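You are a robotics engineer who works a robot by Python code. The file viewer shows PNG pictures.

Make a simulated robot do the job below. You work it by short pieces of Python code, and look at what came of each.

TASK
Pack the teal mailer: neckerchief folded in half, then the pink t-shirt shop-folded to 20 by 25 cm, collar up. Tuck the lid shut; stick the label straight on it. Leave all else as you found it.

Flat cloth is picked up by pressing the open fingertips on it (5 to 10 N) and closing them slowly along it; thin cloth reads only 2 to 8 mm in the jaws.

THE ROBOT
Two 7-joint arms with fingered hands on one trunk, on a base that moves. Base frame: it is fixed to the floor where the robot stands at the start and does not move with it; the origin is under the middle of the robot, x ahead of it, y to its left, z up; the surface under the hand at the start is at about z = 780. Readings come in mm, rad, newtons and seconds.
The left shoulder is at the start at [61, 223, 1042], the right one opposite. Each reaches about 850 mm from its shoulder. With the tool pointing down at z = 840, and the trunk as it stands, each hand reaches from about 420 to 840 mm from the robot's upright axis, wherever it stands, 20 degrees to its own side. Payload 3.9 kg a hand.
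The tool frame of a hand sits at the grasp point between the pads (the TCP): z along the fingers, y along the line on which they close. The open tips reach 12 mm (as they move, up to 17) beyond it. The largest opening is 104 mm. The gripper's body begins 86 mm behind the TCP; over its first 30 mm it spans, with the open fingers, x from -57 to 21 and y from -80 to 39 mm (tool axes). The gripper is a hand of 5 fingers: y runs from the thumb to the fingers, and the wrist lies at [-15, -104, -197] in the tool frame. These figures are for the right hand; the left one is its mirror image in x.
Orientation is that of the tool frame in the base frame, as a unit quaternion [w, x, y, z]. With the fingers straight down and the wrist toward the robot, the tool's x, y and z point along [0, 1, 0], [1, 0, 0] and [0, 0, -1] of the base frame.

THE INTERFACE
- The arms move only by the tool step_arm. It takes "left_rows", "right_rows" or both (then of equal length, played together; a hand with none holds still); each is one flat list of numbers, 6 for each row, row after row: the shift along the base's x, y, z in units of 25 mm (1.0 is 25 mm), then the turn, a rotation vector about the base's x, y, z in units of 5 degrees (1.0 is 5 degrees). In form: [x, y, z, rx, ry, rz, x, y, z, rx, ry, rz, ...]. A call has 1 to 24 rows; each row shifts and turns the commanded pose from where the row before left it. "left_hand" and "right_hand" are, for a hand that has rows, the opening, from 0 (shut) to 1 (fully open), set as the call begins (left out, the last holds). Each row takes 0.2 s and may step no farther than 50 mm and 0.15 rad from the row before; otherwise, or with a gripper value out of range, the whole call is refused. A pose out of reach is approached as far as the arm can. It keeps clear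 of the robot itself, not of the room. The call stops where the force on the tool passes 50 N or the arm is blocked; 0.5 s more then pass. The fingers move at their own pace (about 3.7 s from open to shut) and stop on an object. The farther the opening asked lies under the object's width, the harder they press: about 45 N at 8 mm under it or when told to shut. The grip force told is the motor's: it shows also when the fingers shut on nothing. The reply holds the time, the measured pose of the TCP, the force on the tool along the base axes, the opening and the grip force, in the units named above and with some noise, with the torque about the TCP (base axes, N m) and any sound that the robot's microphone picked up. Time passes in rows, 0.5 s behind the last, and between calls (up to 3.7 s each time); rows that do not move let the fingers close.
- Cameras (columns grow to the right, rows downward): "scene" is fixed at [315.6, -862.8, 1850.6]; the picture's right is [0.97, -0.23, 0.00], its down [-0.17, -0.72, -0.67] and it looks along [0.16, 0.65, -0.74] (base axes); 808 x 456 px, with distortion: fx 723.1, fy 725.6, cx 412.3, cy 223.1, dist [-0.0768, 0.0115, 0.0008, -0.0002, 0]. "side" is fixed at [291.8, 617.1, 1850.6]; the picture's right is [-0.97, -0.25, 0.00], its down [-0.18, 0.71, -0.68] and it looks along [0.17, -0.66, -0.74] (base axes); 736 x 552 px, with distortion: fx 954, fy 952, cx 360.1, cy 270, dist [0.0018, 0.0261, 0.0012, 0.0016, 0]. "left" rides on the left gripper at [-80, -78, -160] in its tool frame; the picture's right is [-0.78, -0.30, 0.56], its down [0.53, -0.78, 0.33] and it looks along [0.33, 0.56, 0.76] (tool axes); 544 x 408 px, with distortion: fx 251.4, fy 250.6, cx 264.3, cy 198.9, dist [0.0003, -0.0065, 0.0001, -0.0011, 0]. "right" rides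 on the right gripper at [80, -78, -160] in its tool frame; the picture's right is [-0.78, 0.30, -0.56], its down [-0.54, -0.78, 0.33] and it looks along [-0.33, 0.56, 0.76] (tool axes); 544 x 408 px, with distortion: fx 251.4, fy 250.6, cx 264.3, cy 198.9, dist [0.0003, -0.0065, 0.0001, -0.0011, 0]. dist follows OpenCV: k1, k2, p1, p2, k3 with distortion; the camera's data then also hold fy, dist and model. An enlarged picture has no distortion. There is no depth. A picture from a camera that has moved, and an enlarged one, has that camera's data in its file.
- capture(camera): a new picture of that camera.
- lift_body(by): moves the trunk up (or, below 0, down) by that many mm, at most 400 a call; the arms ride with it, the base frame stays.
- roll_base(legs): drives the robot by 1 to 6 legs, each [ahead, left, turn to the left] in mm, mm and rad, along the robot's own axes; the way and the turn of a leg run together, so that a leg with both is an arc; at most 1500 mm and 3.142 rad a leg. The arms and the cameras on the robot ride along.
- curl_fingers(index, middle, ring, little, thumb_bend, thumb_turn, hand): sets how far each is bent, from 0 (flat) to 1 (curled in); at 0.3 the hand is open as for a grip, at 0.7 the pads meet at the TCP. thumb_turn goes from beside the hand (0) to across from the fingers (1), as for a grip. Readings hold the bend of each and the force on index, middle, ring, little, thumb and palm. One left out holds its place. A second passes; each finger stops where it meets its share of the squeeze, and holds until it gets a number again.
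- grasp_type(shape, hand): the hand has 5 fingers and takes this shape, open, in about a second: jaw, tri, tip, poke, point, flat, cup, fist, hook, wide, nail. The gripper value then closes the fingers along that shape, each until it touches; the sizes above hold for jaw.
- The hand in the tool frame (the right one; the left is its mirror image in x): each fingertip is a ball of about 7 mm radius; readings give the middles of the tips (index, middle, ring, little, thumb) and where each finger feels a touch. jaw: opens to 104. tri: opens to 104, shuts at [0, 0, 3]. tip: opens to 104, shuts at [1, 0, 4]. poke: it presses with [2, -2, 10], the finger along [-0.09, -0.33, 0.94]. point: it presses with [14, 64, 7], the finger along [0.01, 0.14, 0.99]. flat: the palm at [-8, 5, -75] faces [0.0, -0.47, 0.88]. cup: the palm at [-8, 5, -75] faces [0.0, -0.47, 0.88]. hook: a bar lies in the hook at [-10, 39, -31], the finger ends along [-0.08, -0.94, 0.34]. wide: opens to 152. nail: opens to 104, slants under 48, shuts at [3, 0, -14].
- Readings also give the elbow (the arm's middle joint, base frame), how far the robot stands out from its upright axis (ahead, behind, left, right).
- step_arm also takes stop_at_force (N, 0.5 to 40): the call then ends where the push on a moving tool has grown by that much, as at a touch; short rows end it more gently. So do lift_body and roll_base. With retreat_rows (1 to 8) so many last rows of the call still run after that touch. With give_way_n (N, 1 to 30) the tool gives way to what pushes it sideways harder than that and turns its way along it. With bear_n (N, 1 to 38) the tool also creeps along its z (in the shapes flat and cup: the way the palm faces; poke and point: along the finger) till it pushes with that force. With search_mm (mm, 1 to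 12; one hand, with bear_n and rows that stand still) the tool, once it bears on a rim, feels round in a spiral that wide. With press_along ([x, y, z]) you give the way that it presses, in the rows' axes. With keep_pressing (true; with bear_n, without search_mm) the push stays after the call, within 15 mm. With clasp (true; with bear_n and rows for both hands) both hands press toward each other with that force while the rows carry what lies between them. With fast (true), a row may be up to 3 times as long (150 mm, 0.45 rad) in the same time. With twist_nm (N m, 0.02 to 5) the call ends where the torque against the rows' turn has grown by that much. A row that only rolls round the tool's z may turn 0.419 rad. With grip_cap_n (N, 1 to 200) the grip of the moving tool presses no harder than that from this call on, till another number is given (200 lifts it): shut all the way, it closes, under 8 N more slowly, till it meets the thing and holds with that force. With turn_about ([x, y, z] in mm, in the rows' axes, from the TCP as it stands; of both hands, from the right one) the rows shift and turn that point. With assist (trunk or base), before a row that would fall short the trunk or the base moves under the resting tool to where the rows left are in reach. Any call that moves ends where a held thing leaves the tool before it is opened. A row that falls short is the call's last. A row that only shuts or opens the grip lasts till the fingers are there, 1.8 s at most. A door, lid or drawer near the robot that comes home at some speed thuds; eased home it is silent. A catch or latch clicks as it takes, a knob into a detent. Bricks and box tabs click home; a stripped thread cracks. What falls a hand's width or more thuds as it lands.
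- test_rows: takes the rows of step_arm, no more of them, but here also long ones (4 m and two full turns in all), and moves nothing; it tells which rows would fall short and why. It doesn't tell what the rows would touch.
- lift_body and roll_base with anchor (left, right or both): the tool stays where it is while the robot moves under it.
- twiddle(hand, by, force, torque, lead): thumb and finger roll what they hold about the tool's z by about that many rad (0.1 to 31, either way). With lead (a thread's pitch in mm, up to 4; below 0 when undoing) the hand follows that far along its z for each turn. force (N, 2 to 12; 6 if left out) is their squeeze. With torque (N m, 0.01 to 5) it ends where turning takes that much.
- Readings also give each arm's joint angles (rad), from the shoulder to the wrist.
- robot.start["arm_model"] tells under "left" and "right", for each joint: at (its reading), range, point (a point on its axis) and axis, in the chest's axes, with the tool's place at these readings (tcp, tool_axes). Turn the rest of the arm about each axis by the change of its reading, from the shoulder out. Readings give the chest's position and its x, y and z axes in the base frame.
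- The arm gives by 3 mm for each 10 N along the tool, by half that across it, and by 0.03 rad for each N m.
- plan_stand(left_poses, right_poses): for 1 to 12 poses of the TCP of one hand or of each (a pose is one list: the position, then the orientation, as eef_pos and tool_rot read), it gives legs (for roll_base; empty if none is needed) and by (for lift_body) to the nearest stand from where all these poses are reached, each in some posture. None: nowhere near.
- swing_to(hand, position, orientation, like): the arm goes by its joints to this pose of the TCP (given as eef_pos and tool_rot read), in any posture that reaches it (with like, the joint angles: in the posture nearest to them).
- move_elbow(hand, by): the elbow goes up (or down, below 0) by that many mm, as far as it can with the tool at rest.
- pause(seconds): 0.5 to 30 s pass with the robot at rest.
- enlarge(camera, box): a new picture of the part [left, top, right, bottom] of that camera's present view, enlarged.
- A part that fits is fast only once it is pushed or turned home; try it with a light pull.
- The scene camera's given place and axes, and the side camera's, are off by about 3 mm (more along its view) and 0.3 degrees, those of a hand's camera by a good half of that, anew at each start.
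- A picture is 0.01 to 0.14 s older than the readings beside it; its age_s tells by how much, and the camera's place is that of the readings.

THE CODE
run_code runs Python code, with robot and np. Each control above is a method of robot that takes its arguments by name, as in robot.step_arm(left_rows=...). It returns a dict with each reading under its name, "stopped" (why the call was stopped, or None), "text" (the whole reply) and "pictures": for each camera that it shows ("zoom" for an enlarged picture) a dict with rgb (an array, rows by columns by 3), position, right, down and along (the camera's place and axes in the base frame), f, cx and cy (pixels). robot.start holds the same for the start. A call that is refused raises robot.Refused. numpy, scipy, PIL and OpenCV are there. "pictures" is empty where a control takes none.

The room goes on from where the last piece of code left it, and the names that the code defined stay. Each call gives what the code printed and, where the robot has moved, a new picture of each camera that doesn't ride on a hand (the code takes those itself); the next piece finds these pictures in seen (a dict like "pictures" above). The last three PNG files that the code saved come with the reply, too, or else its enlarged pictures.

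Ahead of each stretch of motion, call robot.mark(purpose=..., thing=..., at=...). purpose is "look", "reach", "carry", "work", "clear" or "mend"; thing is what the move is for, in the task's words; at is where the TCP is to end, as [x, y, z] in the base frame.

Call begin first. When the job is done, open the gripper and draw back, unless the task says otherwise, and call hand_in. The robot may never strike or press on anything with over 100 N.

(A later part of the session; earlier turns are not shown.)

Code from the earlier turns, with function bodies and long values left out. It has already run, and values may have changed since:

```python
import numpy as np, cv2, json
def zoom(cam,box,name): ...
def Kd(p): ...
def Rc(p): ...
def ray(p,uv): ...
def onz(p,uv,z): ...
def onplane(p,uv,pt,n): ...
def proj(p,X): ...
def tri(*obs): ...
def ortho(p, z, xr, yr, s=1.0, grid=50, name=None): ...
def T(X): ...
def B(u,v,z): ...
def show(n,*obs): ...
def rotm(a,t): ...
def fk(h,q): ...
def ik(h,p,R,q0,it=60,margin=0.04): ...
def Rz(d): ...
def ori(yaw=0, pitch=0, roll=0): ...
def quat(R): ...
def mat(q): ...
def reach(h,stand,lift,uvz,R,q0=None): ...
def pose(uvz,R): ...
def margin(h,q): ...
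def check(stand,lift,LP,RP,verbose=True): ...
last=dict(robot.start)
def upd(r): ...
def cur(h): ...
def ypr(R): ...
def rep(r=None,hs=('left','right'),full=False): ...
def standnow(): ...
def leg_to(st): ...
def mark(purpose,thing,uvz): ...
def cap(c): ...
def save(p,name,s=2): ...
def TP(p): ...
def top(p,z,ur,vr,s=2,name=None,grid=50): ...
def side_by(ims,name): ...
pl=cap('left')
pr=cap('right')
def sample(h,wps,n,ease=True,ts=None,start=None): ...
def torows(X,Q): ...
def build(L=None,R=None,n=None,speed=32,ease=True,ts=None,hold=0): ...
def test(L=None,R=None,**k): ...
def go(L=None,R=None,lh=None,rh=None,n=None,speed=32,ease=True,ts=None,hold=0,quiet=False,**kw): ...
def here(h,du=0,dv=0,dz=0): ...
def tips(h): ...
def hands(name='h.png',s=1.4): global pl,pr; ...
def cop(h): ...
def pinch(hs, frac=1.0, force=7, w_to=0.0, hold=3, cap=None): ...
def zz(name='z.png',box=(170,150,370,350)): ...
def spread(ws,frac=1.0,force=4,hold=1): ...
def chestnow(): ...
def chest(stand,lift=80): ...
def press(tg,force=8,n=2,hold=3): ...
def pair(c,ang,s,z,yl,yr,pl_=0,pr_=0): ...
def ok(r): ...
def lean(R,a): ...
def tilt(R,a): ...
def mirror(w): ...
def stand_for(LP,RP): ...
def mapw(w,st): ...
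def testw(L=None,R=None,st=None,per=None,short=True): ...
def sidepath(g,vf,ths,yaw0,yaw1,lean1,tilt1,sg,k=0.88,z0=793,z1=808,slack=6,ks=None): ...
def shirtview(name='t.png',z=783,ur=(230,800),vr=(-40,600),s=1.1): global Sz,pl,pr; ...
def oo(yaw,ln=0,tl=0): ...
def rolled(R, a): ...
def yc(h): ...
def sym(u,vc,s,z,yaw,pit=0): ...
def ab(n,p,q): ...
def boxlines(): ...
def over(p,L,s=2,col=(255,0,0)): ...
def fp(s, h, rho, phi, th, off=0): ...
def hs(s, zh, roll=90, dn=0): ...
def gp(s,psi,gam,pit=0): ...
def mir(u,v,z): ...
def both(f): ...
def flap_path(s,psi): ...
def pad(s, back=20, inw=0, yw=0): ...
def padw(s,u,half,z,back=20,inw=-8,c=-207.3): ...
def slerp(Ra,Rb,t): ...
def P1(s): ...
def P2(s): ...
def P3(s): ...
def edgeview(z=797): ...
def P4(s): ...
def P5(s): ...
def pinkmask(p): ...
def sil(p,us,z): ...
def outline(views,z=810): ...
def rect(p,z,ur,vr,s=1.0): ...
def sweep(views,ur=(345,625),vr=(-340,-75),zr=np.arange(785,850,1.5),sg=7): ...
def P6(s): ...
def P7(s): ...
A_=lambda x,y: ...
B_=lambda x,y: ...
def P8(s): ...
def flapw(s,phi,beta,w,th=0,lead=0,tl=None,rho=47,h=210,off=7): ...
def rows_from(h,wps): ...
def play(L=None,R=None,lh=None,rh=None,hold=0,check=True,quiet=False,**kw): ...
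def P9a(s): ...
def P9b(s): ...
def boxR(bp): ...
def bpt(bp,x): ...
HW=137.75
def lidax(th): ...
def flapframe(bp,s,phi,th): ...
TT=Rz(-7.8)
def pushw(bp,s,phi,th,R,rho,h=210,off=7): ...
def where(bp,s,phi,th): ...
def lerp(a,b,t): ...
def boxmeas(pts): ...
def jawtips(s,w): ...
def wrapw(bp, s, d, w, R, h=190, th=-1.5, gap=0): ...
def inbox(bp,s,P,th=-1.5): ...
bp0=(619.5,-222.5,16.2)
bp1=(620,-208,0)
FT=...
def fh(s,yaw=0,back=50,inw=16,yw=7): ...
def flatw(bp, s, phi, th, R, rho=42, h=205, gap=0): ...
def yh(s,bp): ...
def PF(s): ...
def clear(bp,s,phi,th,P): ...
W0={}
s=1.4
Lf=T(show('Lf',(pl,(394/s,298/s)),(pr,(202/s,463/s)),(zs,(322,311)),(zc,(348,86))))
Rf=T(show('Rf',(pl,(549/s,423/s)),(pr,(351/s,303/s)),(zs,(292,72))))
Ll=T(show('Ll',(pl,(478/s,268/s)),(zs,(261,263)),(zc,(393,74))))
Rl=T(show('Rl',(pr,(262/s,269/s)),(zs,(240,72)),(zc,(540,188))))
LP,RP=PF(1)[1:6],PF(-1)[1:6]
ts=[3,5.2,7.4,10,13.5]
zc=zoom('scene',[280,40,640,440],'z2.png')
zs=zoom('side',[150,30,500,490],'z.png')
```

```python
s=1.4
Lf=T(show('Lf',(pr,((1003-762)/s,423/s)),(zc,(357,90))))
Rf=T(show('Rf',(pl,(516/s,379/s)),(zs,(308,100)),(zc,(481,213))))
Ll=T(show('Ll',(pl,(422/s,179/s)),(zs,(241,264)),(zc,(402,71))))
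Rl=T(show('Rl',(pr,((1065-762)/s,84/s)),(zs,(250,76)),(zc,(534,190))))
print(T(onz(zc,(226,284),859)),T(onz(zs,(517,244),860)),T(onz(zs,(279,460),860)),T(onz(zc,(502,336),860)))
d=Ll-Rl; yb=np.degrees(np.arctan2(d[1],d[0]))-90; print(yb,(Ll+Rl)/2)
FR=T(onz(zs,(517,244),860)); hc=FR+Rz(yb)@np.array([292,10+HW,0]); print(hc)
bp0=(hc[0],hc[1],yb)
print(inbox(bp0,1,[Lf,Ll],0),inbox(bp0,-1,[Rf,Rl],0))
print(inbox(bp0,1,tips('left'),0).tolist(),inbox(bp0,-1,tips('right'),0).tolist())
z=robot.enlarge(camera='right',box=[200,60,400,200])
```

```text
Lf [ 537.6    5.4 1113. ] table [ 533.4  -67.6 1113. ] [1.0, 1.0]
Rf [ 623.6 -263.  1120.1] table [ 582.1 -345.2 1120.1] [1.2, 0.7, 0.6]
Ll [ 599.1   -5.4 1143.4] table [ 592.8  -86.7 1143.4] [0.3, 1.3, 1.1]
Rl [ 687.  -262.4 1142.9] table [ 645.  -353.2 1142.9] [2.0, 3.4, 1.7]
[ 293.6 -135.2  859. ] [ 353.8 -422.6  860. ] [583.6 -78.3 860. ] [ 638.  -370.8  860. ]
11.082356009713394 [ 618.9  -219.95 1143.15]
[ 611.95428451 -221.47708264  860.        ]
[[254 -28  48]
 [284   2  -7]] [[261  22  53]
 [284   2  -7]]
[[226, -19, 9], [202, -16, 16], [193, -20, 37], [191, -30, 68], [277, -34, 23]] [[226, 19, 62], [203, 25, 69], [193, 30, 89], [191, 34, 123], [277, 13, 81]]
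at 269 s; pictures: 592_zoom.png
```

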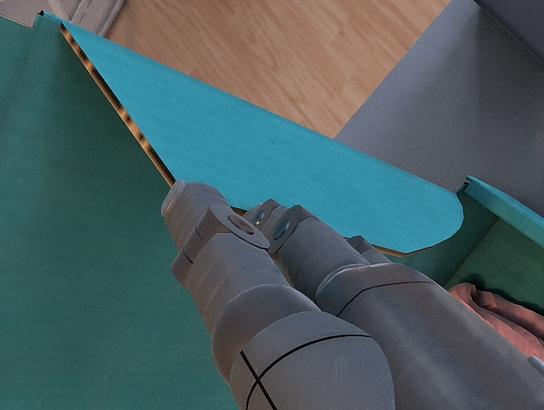

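```python
bp0=(611.5,-220.5,11.1)
RLf,RRf=fh(1,8),fh(-1,9)
e=boxR(bp0)@np.array([0,1.,0]); ex=boxR(bp0)@np.array([1.,0,0])
LP=[(tuple(np.array(here('left')[0])+e*20-ex*3),cur('left')[1]),flatw(bp0,1,48,-1,RLf,rho=40,gap=5)]
RP=[(tuple(np.array(here('right')[0])-e*66-ex*3),slerp(cur('right')[1],RRf,0.5)),flatw(bp0,-1,62,-1,RRf,rho=38,gap=5)]
for s_,h,W in ((1,'left',LP),(-1,'right',RP)):
    Xs,Q=sample(h,W,9,True,[1.3,2]); print(h,[inbox(bp0,s_,T(x)+FT[s_][:2]@(TT@R_).T,-1)[:,1:].tolist() for x,R_ in zip(Xs,Q)])
def PG(s):
    p0=48 if s==1 else 62; R=RLf if s==1 else RRf
    return [flatw(bp0,s,p0+(107-p0)*t,-1+3*t,R,rho=38-4*t) for t in (0.1,0.4,0.7,1)]
def PH(s): return [flatw(bp0,s,107,th,fh(s,8 if s==1 else 9,back=50+th*0.2),rho=33) for th in (15,29,43,57)]
r=testw(LP+PG(1)+PH(1),RP+PG(-1)+PH(-1))
if ok(r): go(LP,RP,n=9,ts=[1.3,2])
hands('c.png'); zc=zoom('scene',[280,40,640,440],'z2.png'); zs=zoom('side',[150,30,500,490],'z.png')
```

```text
left [[[-18, 12], [-15, 19]], [[-21, 14], [-18, 20]], [[-25, 15], [-22, 21]], [[-30, 16], [-27, 22]], [[-35, 16], [-32, 23]], [[-38, 15], [-35, 22]], [[-41, 16], [-37, 22]], [[-43, 14], [-39, 21]], [[-44, 12], [-40, 19]], [[-44, 11], [-40, 18]]]
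right [[[20, 66], [25, 71]], [[12, 68], [17, 73]], [[0, 71], [5, 76]], [[-15, 73], [-10, 78]], [[-31, 72], [-26, 78]], [[-40, 67], [-35, 72]], [[-41, 56], [-36, 61]], [[-40, 40], [-35, 46]], [[-38, 29], [-33, 34]], [[-36, 21], [-31, 27]]]
per 2 | left hand would fall short: row 19, 20 (row 19: joint 4 at its end (1 is at the shoulder); short by 131.0 mm and 0.017 rad; another posture of the arm reaches the last pose; with assist the robot looks for a place from which the rows are in reach)
z2.png (455, 808, 3) 814.7 349.0 208.3
z.png (550, 736, 3) 1138.8 410.1 287.3
at 269 s; pictures: scene, side, c.png, z2.png, z.png
```

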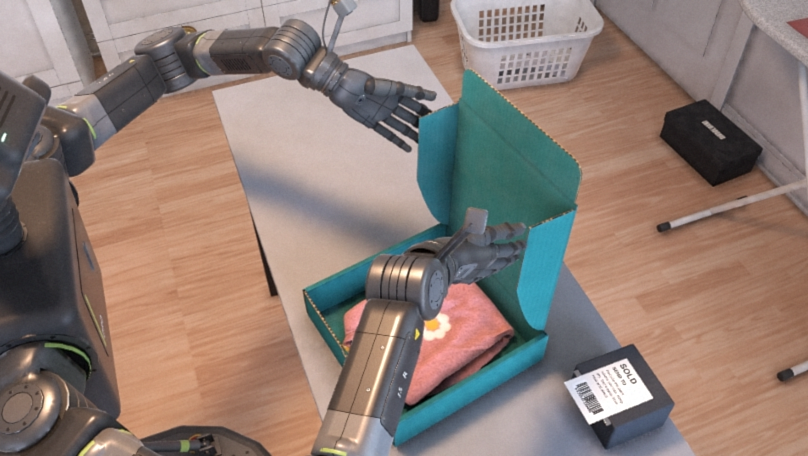

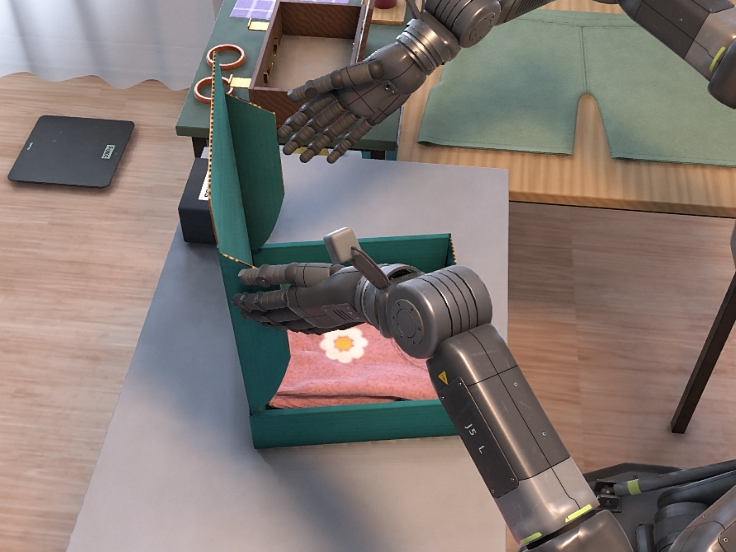

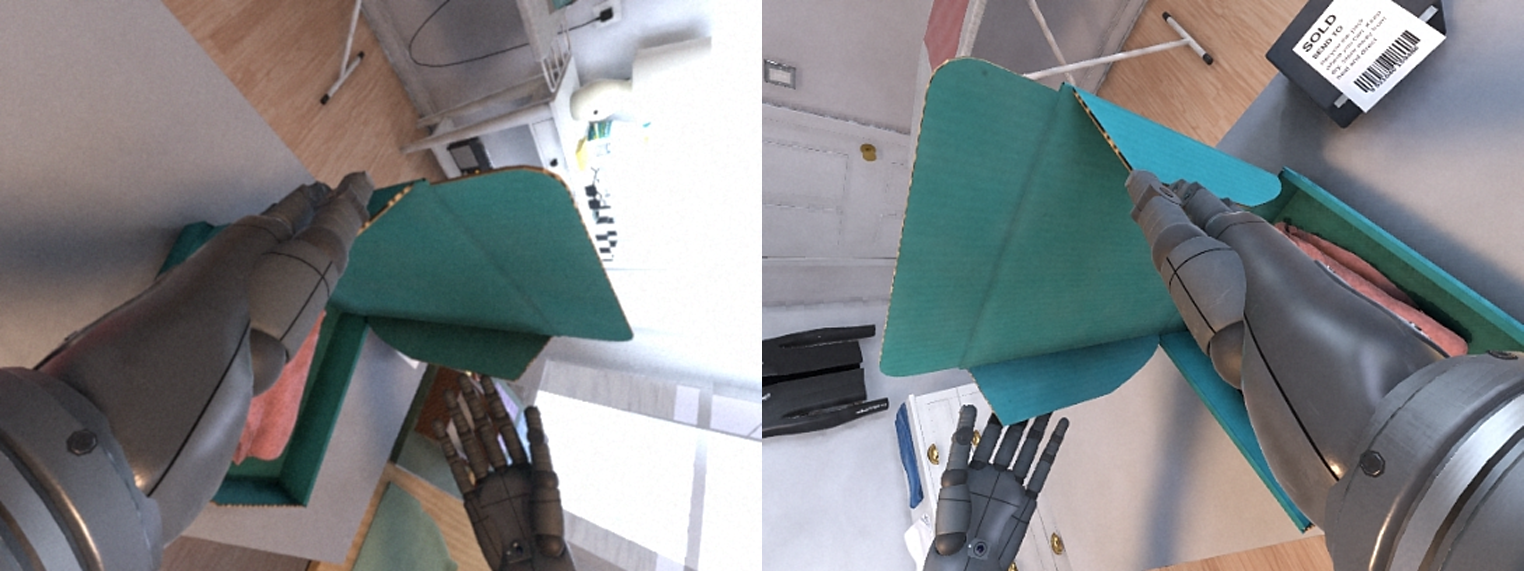

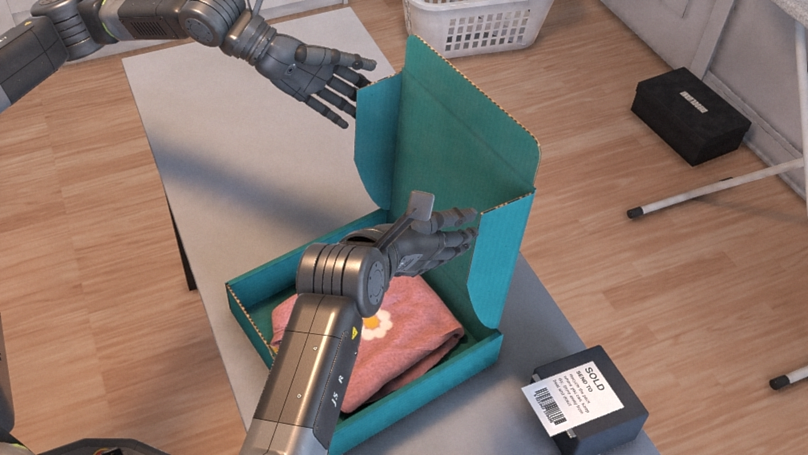

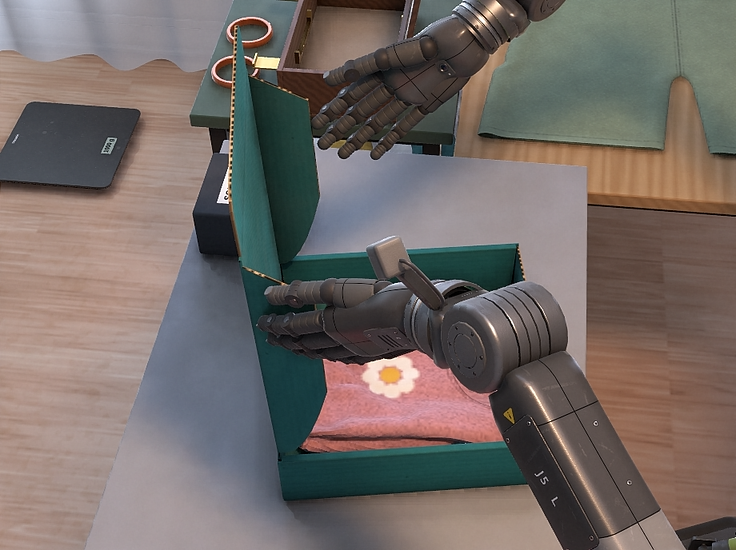

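```python
def plan(yl,b0,b1,h):
    RL_,RR_=fh(1,yl,back=b0),fh(-1,9,back=b0)
    LP=[(tuple(np.array(here('left')[0])+e*20-ex*3),cur('left')[1]),flatw(bp0,1,48,-1,RL_,rho=40,gap=5,h=h)]
    RP=[(tuple(np.array(here('right')[0])-e*76-ex*2),slerp(cur('right')[1],RR_,0.5)),flatw(bp0,-1,62,-1,RR_,rho=38,gap=8,h=h)]
    G={s:[flatw(bp0,s,p0+(107-p0)*t,-1+3*t,R,rho=38-4*t,h=h) for t in (0.1,0.4,0.7,1)] for s,p0,R in ((1,48,RL_),(-1,62,RR_))}
    H={s:[flatw(bp0,s,107,th,fh(s,y,back=b0+(b1-b0)*th/57),rho=33,h=h) for th in (15,29,43,57)] for s,y in ((1,yl),(-1,9))}
    return LP,RP,G,H
for args in [(8,50,50,205),(4,50,50,205),(4,50,50,185),(2,50,56,185),(4,45,40,190)]:
    LP,RP,G,H=plan(*args); print(args,end=' '); r=testw(LP+G[1]+H[1],RP+G[-1]+H[-1])
```

```text
(8, 50, 50, 205) per 2 | left hand would fall short: row 20 (row 20: joint 4 at its end (1 is at the shoulder); short by 19.0 mm and 0.0 rad; the last pose is in reach with the trunk moved by 50.0 mm; with assist the robot looks for a place from which the rows are in reach)
(4, 50, 50, 205) per 2 | left hand would fall short: row 18, 19, 20 (row 18: the arm is stretched; short by 182.0 mm and 0.0 rad; the last pose is in reach with the trunk moved by 50.0 mm; with assist the robot looks for a place from which the rows are in reach)
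(4, 50, 50, 185) per 2 | left hand would fall short: row 18, 19, 20 (row 18: joint 1, 3 at its end (1 is at the shoulder); short by 186.0 mm and 0.0 rad; another posture of the arm reaches the last pose; with assist the robot looks for a place from which the rows are in reach)
(2, 50, 56, 185) per 2 | every row is in reach
(4, 45, 40, 190) per 2 | every row is in reach
at 269 s; pictures: scene, side
```

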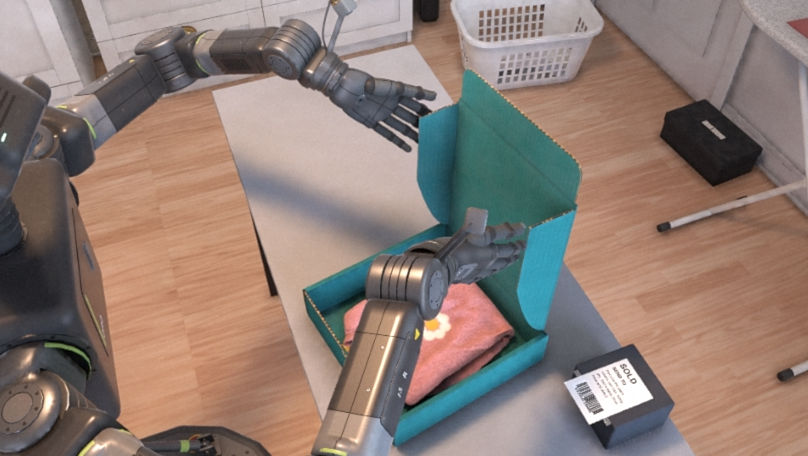

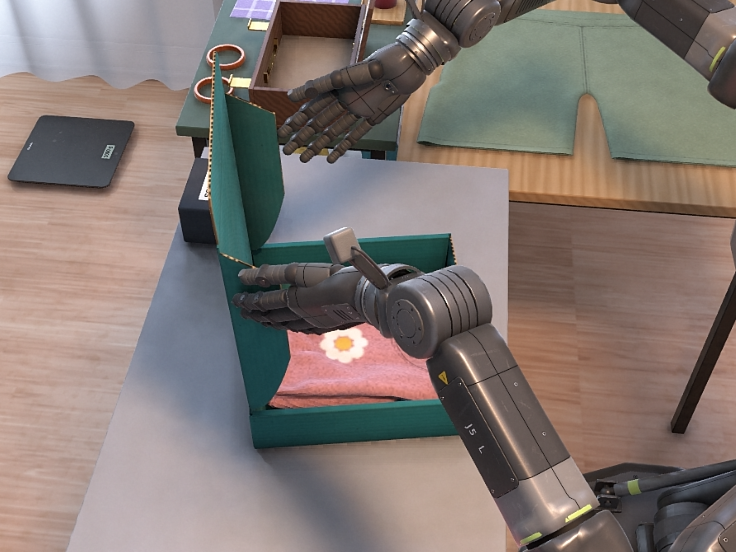

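```python
LP,RP,G,H=plan(8,50,56,200)
for stn in [(-150,-225,7),(-175,-225,7),(-175,-240,10),(-200,-240,10)]:
    print(stn,end=' '); r=testw(LP[1:]+G[1]+H[1],RP[1:]+G[-1]+H[-1],stn)
    for h,W in (('left',H[1][-1]),('right',H[-1][-1]),('right',RP[1])):
        q,ep,er,pts=reach(h,stn,80,*W,last[h+'_joint angles']); print('   ',h,'err %.1f %.1f'%(ep,er),q.round(2),'elbow',pts[3].round())
```

```text
(-150, -225, 7) per 2 | every row is in reach
    left err 0.0 0.0 [ 1.03  1.02 -1.17  2.29  0.51 -0.74  2.81] elbow [ -22.  289. 1025.]
    right err 0.0 0.0 [ 1.38  1.5  -1.56  1.85  2.47 -0.39  0.88] elbow [  -9. -758. 1118.]
    right err 0.0 0.0 [ 1.71  0.85 -1.4   1.19  2.03 -0.84  1.5 ] elbow [ 166. -643. 1147.]
(-175, -225, 7) per 2 | every row is in reach
    left err 0.0 0.0 [ 1.06  0.97 -1.17  2.2   0.57 -0.71  2.76] elbow [ -32.  281. 1023.]
    right err 0.0 0.0 [ 1.33  1.43 -1.48  1.76  2.45 -0.42  0.9 ] elbow [ -14. -751. 1110.]
    right err 0.0 0.0 [ 1.7   0.76 -1.37  1.02  2.06 -0.88  1.41] elbow [ 157. -620. 1147.]
(-175, -240, 10) per 2 | every row is in reach
    left err 0.0 0.0 [ 1.08  0.94 -1.18  2.15  0.64 -0.67  2.67] elbow [ -49.  268. 1022.]
    right err 0.0 0.0 [ 1.39  1.5  -1.57  1.83  2.45 -0.37  0.92] elbow [  -6. -764. 1118.]
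    right err 0.0 0.0 [ 1.71  0.84 -1.4   1.11  2.03 -0.84  1.48] elbow [ 164. -639. 1148.]
(-200, -240, 10) per 2 | every row is in reach
    left err 0.1 0.0 [ 1.11  0.89 -1.19  2.06  0.7  -0.65  2.61] elbow [ -59.  260. 1022.]
    right err 0.2 0.0 [ 1.34  1.43 -1.49  1.73  2.44 -0.41  0.93] elbow [ -12. -757. 1110.]
    right err 0.1 0.0 [ 1.71  0.75 -1.37  0.93  2.06 -0.89  1.39] elbow [ 155. -613. 1148.]
at 269 s; pictures: scene, side
```

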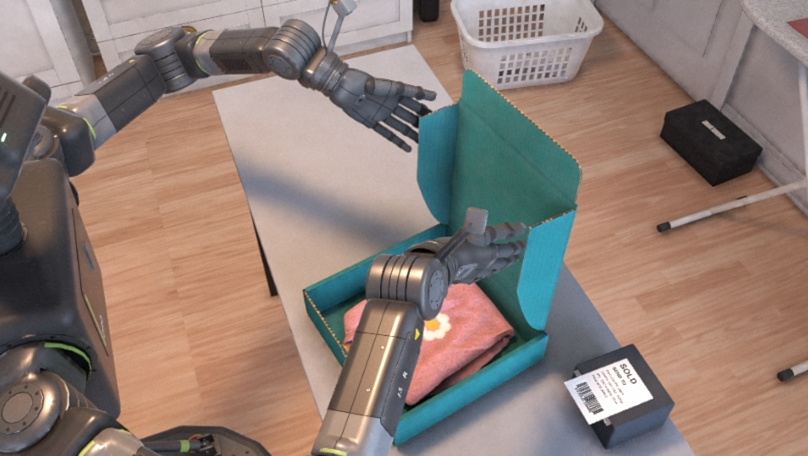

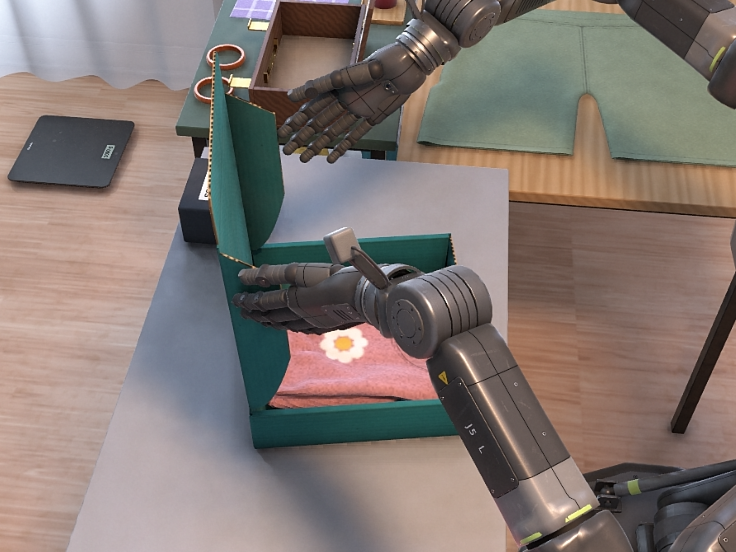

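```python
leg=leg_to((-180,-230,6)); print(leg)
r=upd(robot.roll_base(legs=[leg])); rep(r); st=standnow(); print(st)
hands('c.png'); zc=zoom('scene',[280,40,640,440],'z2.png'); zs=zoom('side',[150,30,500,490],'z.png')
```

```text
[-100.5934258691698, -22.902093293084878, 0.09685543677521749]
t 270.6 stopped: None
  left [ 394.4  -96.7 1134.2] ypr [102.8 -78.5 -49.7] F [-1.  -0.8 -1.3] w 0.0 grip 0.0 ff [0.0, 0.0, 0.0, 0.0, 0.1, 0.1] elbow [  38.  243. 1104.]
  right [ 410.5 -266.9 1133.9] ypr [-91.8 -78.   50. ] F [-0.6  0.1 -0.1] w 96.1 grip 0.0 ff [0.0, 0.1, 0.1, 0.1, 0.0, 0.0] elbow [ 106. -676. 1170.]
(np.float64(-185.9), np.float64(-230.6), np.float64(6.0))
z2.png (455, 808, 3) 814.7 349.0 208.3
z.png (550, 736, 3) 1138.8 410.1 287.3
at 271 s; pictures: scene, side, c.png, z2.png, z.png
```

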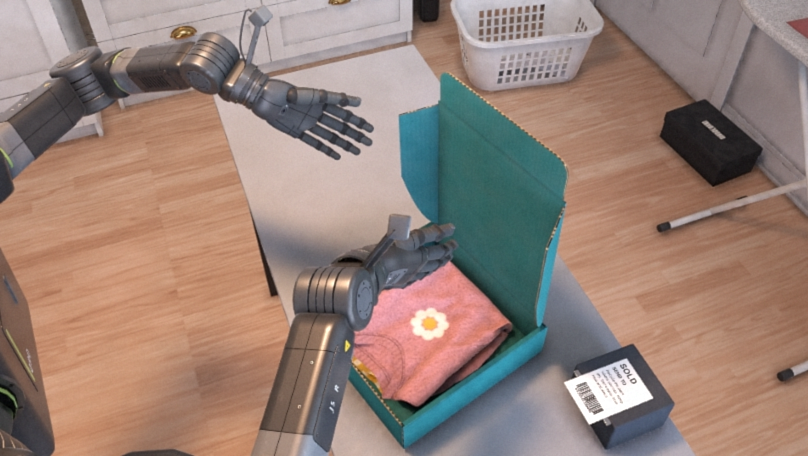

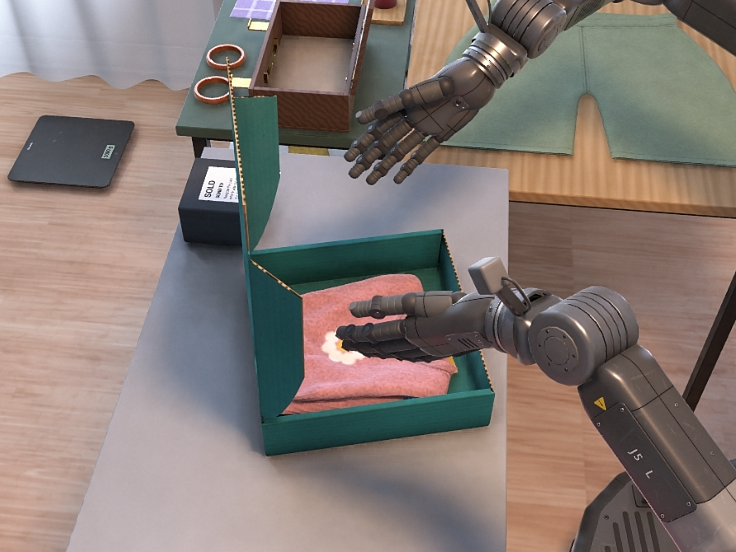

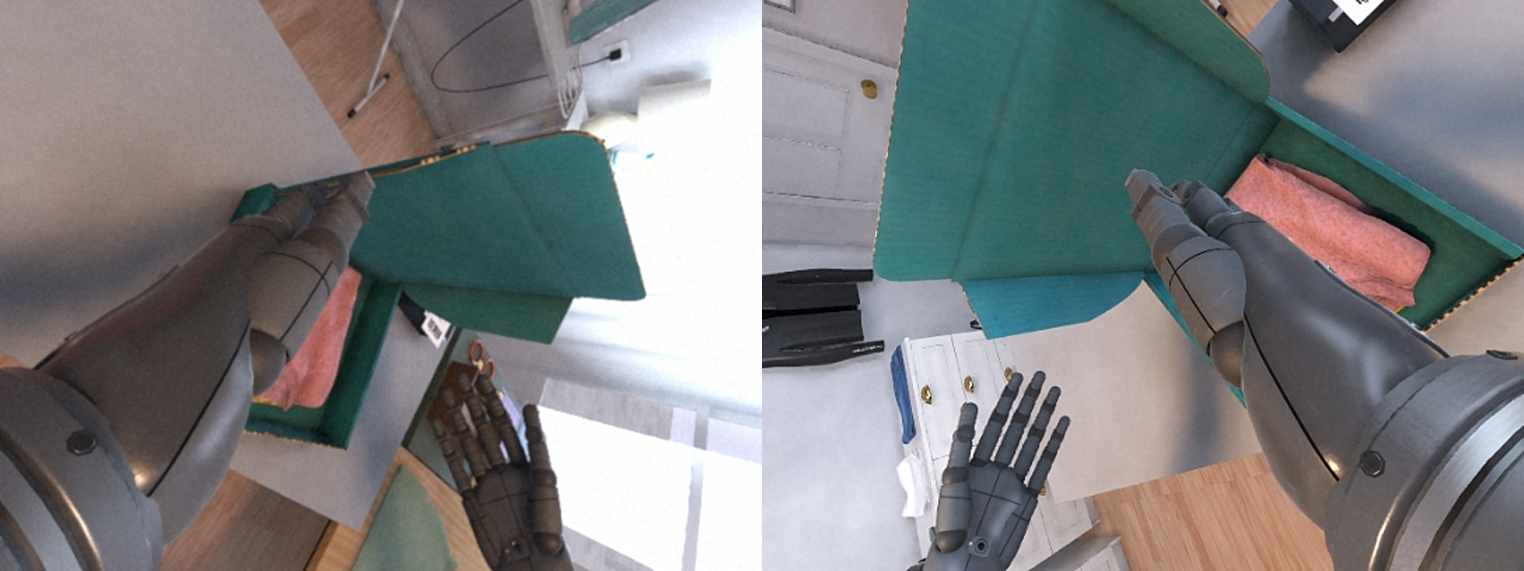

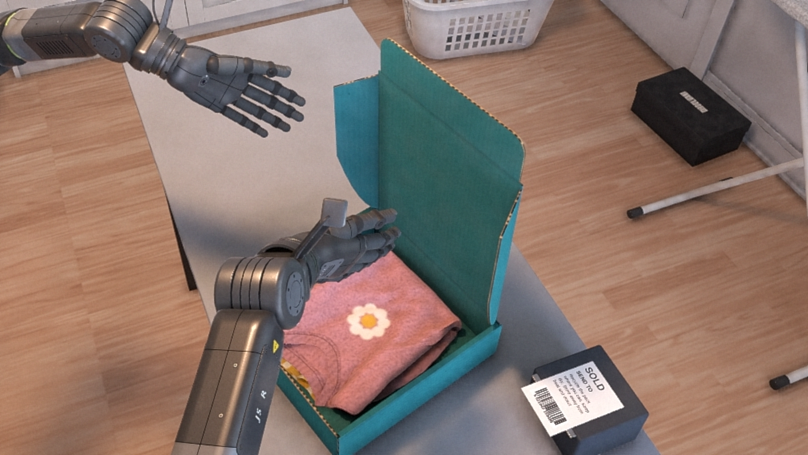

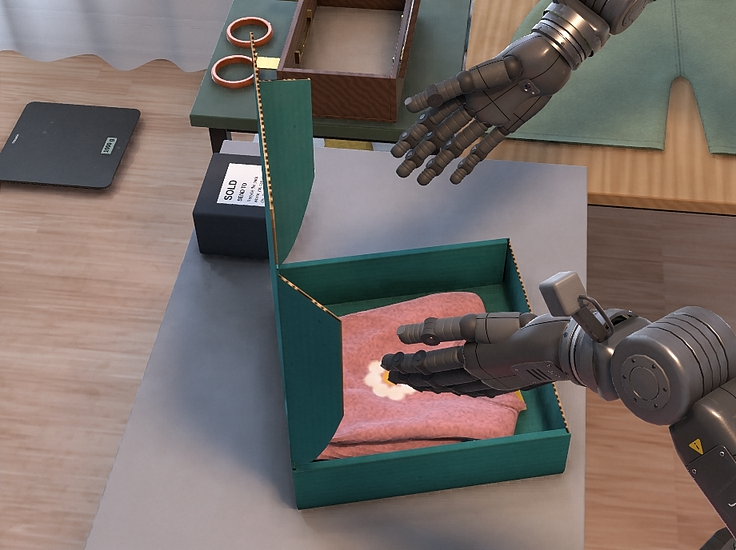

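```python
s=1.4
Lf=T(show('Lf',(pr,((986-762)/s,339/s)),(zc,(334,87)),(zs,(340,321))))
Rf=T(show('Rf',(pl,(553/s,343/s)),(zs,(310,80)),(zc,(501,238))))
Ll=T(show('Ll',(pl,(489/s,143/s)),(zs,(278,272)),(zc,(380,71))))
Rl=T(show('Rl',(pl,(574/s,296/s)),(zs,(260,80)),(zc,(522,187))))
cs=[T(onz(zs,(570,433),860)),T(onz(zs,(510,238),860)),T(onz(zs,(293,470),860)),T(onz(zc,(500,327),860))]; print(cs)
d=Ll-Rl; yb=np.degrees(np.arctan2(d[1],d[0]))-90; print(yb,(Ll+Rl)/2,np.degrees(np.arctan2(*(cs[0]-cs[1])[[1,0]]))-90)
hc=(cs[0]+cs[1])/2+Rz(yb)@np.array([292.5,0,0]); print(hc)
bp0=(hc[0],hc[1],yb)
print(inbox(bp0,1,[Lf,Ll],0),inbox(bp0,-1,[Rf,Rl],0))
```

```text
Lf [ 506.2   14.1 1116.6] table [ 503.4  -54.7 1116.6] [0.6, 0.7, 0.9]
Rf [ 634.7 -302.5 1116.7] table [ 587.8 -385.8 1116.7] [1.0, 1.1, 0.3]
Ll [ 566.    -4.  1145.7] table [ 560.2  -80.8 1145.7] [2.0, 1.2, 1.9]
Rl [ 673.6 -254.8 1142.1] table [ 632.8 -343.9 1142.1] [2.4, 2.5, 3.3]
[array([ 284.1, -146.6,  860. ]), array([ 362.9, -432. ,  860. ]), array([567. , -67.8, 860. ]), array([ 642.7, -356. ,  860. ])]
15.426348229434055 [ 596.5  -212.35 1143.9 ] 15.435026655788207
[ 605.46215596 -211.49516335  860.        ]
[[258 -41  57]
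 [287   0   9]] [[258 -26  63]
 [283   3   9]]
at 271 s; pictures: none, as the robot has not moved
```

```python
bp0=(605,-211,15.4); th0=1.8
e=boxR(bp0)@np.array([0,1.,0]); ex=boxR(bp0)@np.array([1.,0,0])
RLf,RRf=fh(1,13),fh(-1,15); hh=200
pre={1:flatw(bp0,1,50,th0,RLf,rho=40,gap=4,h=hh),-1:flatw(bp0,-1,62,th0,RRf,rho=38,gap=4,h=hh)}
via={s:(tuple(np.array(pre[s][0])-ex*50+e*s*16),pre[s][1]) for s in (1,-1)}
G={s:[flatw(bp0,s,p0+(107-p0)*t,th0+1.5*t,R,rho=38-4*t,h=hh) for t in (0.15,0.45,0.75,1)] for s,p0,R in ((1,50,RLf),(-1,62,RRf))}
H={s:[flatw(bp0,s,107,th,fh(s,y,back=50+6*th/57),rho=33,h=hh) for th in (15,29,43,57)] for s,y in ((1,13),(-1,15))}
LP,RP=[via[1],pre[1]],[via[-1],pre[-1]]
for s_,h,W in ((1,'left',LP),(-1,'right',RP)):
    Xs,Q=sample(h,W,9,True,[1.6,2.6]); print(h,[clear(bp0,s_,50 if s_==1 else 62,th0,T(x)+FT[s_]@(TT@R_).T).min().round() for x,R_ in zip(Xs,Q)])
r=testw(LP+G[1]+H[1],RP+G[-1]+H[-1])
if ok(r):
    mark('work','side flaps of the teal mailer\'s lid (press in)',G[-1][-1][0])
    r=go(LP,RP,n=8,ts=[1.6,2.6],quiet=True)
    if not r.get('stopped'): go(G[1],G[-1],n=9,ts=[0.15,0.45,0.75,1],hold=2)
print(inbox(bp0,1,tips('left'),3.3).tolist(),inbox(bp0,-1,tips('right'),3.3).tolist())
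hands('c.png'); zc=zoom('scene',[280,40,640,440],'z2.png'); zs=zoom('side',[150,30,500,490],'z.png')
```

```text
left [np.float64(40.0), np.float64(40.0), np.float64(39.0), np.float64(35.0), np.float64(27.0), np.float64(17.0), np.float64(5.0), np.float64(-0.0), np.float64(-6.0), np.float64(-5.0)]
right [np.float64(120.0), np.float64(104.0), np.float64(82.0), np.float64(55.0), np.float64(32.0), np.float64(19.0), np.float64(11.0), np.float64(8.0), np.float64(-2.0), np.float64(-5.0)]
per 2 | every row is in reach
t 276.0 stopped: None
   left_mean force : [-2.25, 1.27, -0.57]
   left_touch : [None, [9.7, 105.2, -13.7], None, None, None]
   right_mean force : [0.68, -1.82, 0.42]
   right_touch : [[12.9, 95.1, -17.7], [-10.2, 105.4, -14.5], None, None, None]
   left joints allow a turn about the tool's z of : [3.142, -1.745]
   right joints allow a turn about the tool's z of : [0.698, -1.745]
  left [ 474.7 -154.9 1129.6] ypr [110.3 -78.1 -50.3] F [-2.2  1.4 -0.5] w 0.0 grip 0.1 ff [0.0, 2.5, 0.0, 0.1, 0.0, 0.0] elbow [ 102.  171. 1109.]
  right [ 522.8 -323.1 1128.8] ypr [-81.7 -77.6  50.1] F [ 0.9 -2.2  0. ] w 96.1 grip 0.0 ff [0.6, 1.7, 0.1, 0.0, 0.0, 0.1] elbow [ 152. -619. 1144.]
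[[224, -1, 26], [200, 2, 33], [190, 1, 54], [191, -3, 88], [276, -14, 39]] [[224, -2, 26], [200, -1, 34], [191, 1, 56], [191, -1, 90], [274, -13, 40]]
z2.png (455, 808, 3) 814.7 349.0 208.3
z.png (550, 736, 3) 1138.8 410.1 287.3
at 276 s; pictures: scene, side, c.png, z2.png, z.png
```

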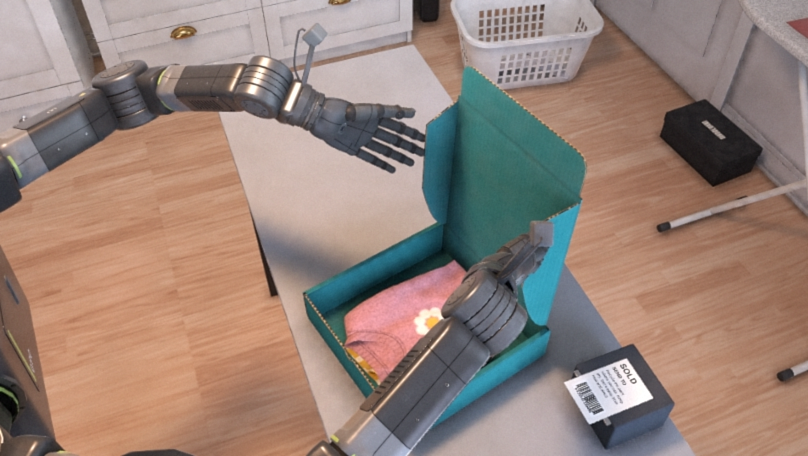

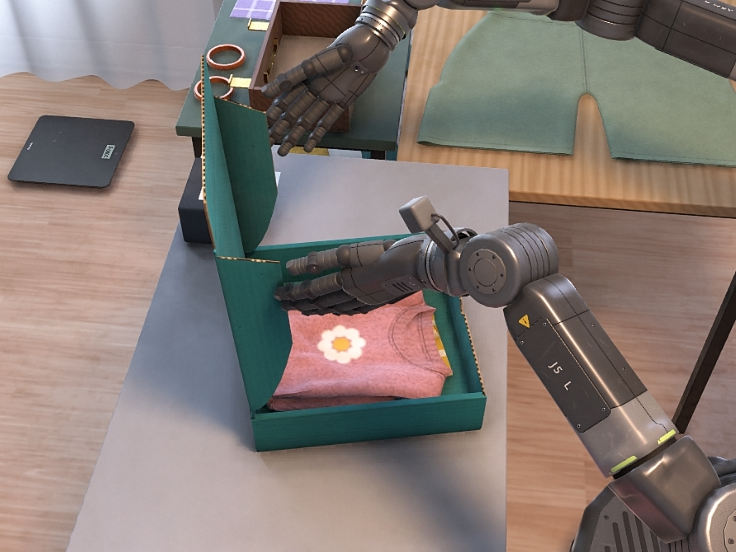

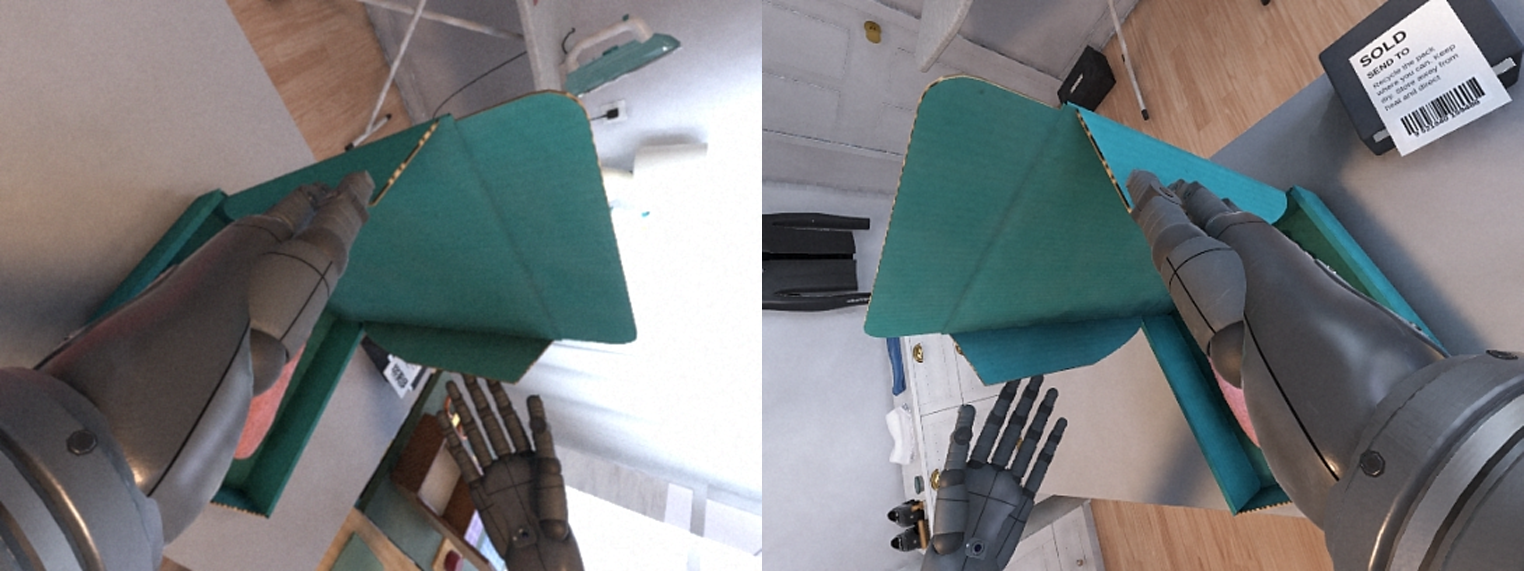

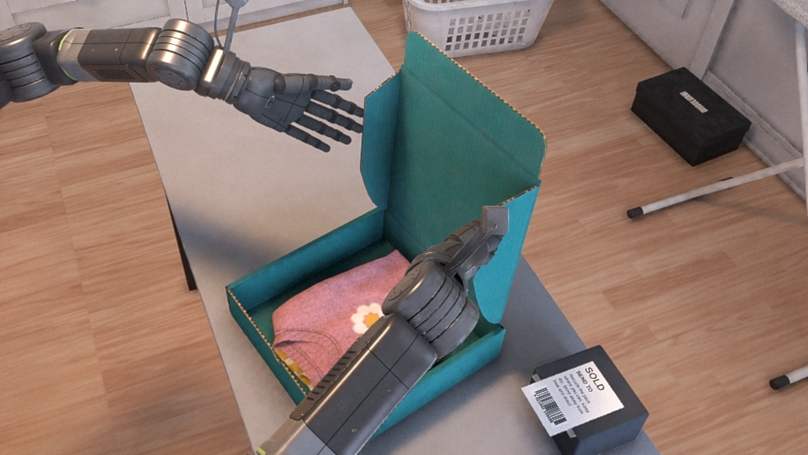

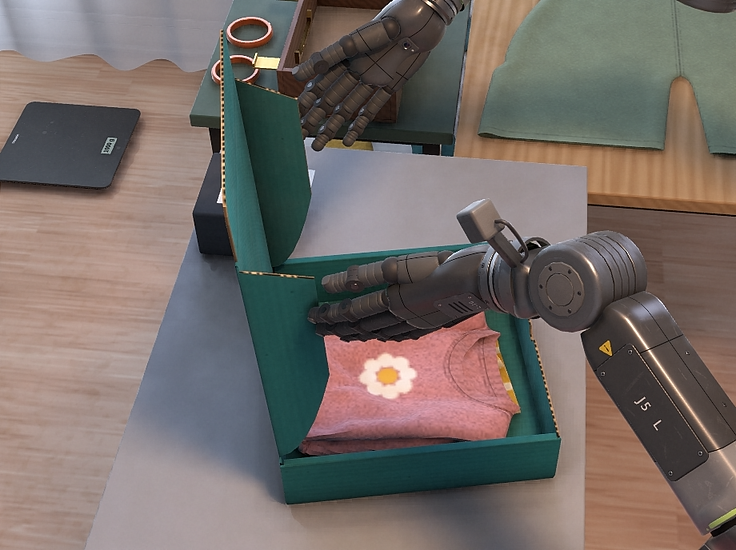

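```python
s=1.4
def fit(Lf,Rf,Ll,Rl,cs):
    yb=np.degrees(np.arctan2(*(cs[0]-cs[1])[[1,0]]))-90; d=Ll-Rl
    hc=(cs[0]+cs[1])/2+Rz(yb)@np.array([292.5,0,0]); m=Rz(-yb)@((Ll+Rl)/2-hc); th=np.degrees(np.arctan2(-m[0],m[2]))
    bp=(hc[0],hc[1],yb); print('box',np.round(bp,1),'lid yaw',round(np.degrees(np.arctan2(d[1],d[0]))-90,1),'theta',round(th,1),m.round())
    for s_,P,h in ((1,Lf,'left'),(-1,Rf,'right')):
        k=inbox(bp,s_,[P],th)[0]; print(h,'flap',k,round(90+np.degrees(np.arctan2(k[1],k[2]))),'tips',inbox(bp,s_,tips(h),th).tolist())
    return bp,th
Lf=T(show('Lf',(pr,((984-762)/s,385/s)),(zc,(365,96)),(zs,(315,278)),(pl,(372/s,205/s))))
Rf=T(show('Rf',(pl,(517/s,383/s)),(zs,(298,98)),(pr,((1130-762)/s,211/s))))
Ll=T(show('Ll',(pl,(446/s,114/s)),(zs,(237,266)),(zc,(401,68))))
Rl=T(show('Rl',(pr,((1067-762)/s,103/s)),(zs,(236,79)),(zc,(540,182))))
cs=[T(onz(zs,(559,437),860)),T(onz(zs,(281,463),860)),T(onz(zc,(503,328),860)),T(onz(zc,(227,287),860))]; print(cs)
yb=np.degrees(np.arctan2(*(cs[1]-cs[0])[[1,0]])); print(yb)
FR=cs[0]+Rz(yb)@np.array([0,-296,0])
bp0,th0=fit(Lf,Rf,Ll,Rl,[cs[0],FR])
```

```text
Lf [ 540.3  -24.9 1121.1] table [ 531.9  -98.  1121.1] [1.3, 3.4, 1.0, 3.8]
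Rf [ 634.  -263.2 1121. ] table [ 592.4 -346.8 1121. ] [0.4, 0.9, 0.6]
Ll [5.9980e+02 3.0000e-01 1.1442e+03] table [ 594.3  -81.1 1144.2] [1.4, 2.8, 1.6]
Rl [ 698.4 -252.3 1143.5] table [ 657.7 -344.7 1143.5] [1.0, 2.9, 2.1]
[array([ 295.5, -140.2,  860. ]), array([580.9, -74.9, 860. ]), array([ 646. , -359.2,  860. ]), array([ 293.4, -142. ,  860. ])]
12.887538452012818
box [ 613.6 -219.2   12.9] lid yaw 13.5 theta -2.7 [ 13.   3. 284.]
left flap [259   1  65] 91 tips [[219, -10, 62], [195, -5, 67], [183, -6, 87], [181, -8, 120], [270, -21, 81]]
right flap [259  18  62] 106 tips [[220, 6, 50], [195, 8, 55], [184, 8, 76], [181, 4, 110], [268, -6, 68]]
at 276 s; pictures: none, as the robot has not moved
```

```python
bp0=(613.6,-219.2,13.2)
e=boxR(bp0)@np.array([0,1.,0]); ex=boxR(bp0)@np.array([1.,0,0])
def rel(h,s,lst): return [(tuple(np.array(here(h)[0])+e*s*o+ex*x),cur(h)[1]) for o,x in lst]
LP=rel('left',1,[(22,4),(44,13),(64,15)]); RP=rel('right',-1,[(25,-2),(50,5),(68,7)])
if ok(test(LP,RP,ts=[1,2,3])): go(LP,RP,n=7,ts=[1,2,3])
hands('c.png'); zc=zoom('scene',[280,40,640,440],'z2.png'); zs=zoom('side',[150,30,500,490],'z.png')
```

```text
rows 2 | every row is in reach
left fingertips at the last pose, as now bent (base frame): [[529.0, 50.0, 1082.0], [525.0, 43.0, 1057.0], [505.0, 36.0, 1046.0], [472.0, 27.0, 1045.0], [509.0, 54.0, 1132.0]]
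right fingertips at the last pose, as now bent (base frame): [[677.0, -330.0, 1081.0], [671.0, -330.0, 1056.0], [651.0, -337.0, 1047.0], [621.0, -354.0, 1045.0], [667.0, -348.0, 1130.0]]
t 278.2 stopped: None
   left joints allow a turn about the tool's z of : [2.793, -1.571]
   right joints allow a turn about the tool's z of : [0.349, -1.396]
  left [ 474.2  -89.8 1129.5] ypr [110.3 -78.5 -50.3] F [-0.9 -0.9 -1.2] w 0.0 grip 0.0 ff [0.1, 0.0, 0.0, 0.0, 0.1, 0.0] elbow [  76.  207. 1106.]
  right [ 544.5 -386.2 1129.3] ypr [-81.7 -78.   50. ] F [-0.8  0.3 -0.1] w 0.0 grip 0.1 ff [0.0, 0.0, 0.1, 0.0, 0.1, 0.1] elbow [ 156. -613. 1142.]
z2.png (455, 808, 3) 814.7 349.0 208.3
z.png (550, 736, 3) 1138.8 410.1 287.3
at 278 s; pictures: scene, side, c.png, z2.png, z.png
```

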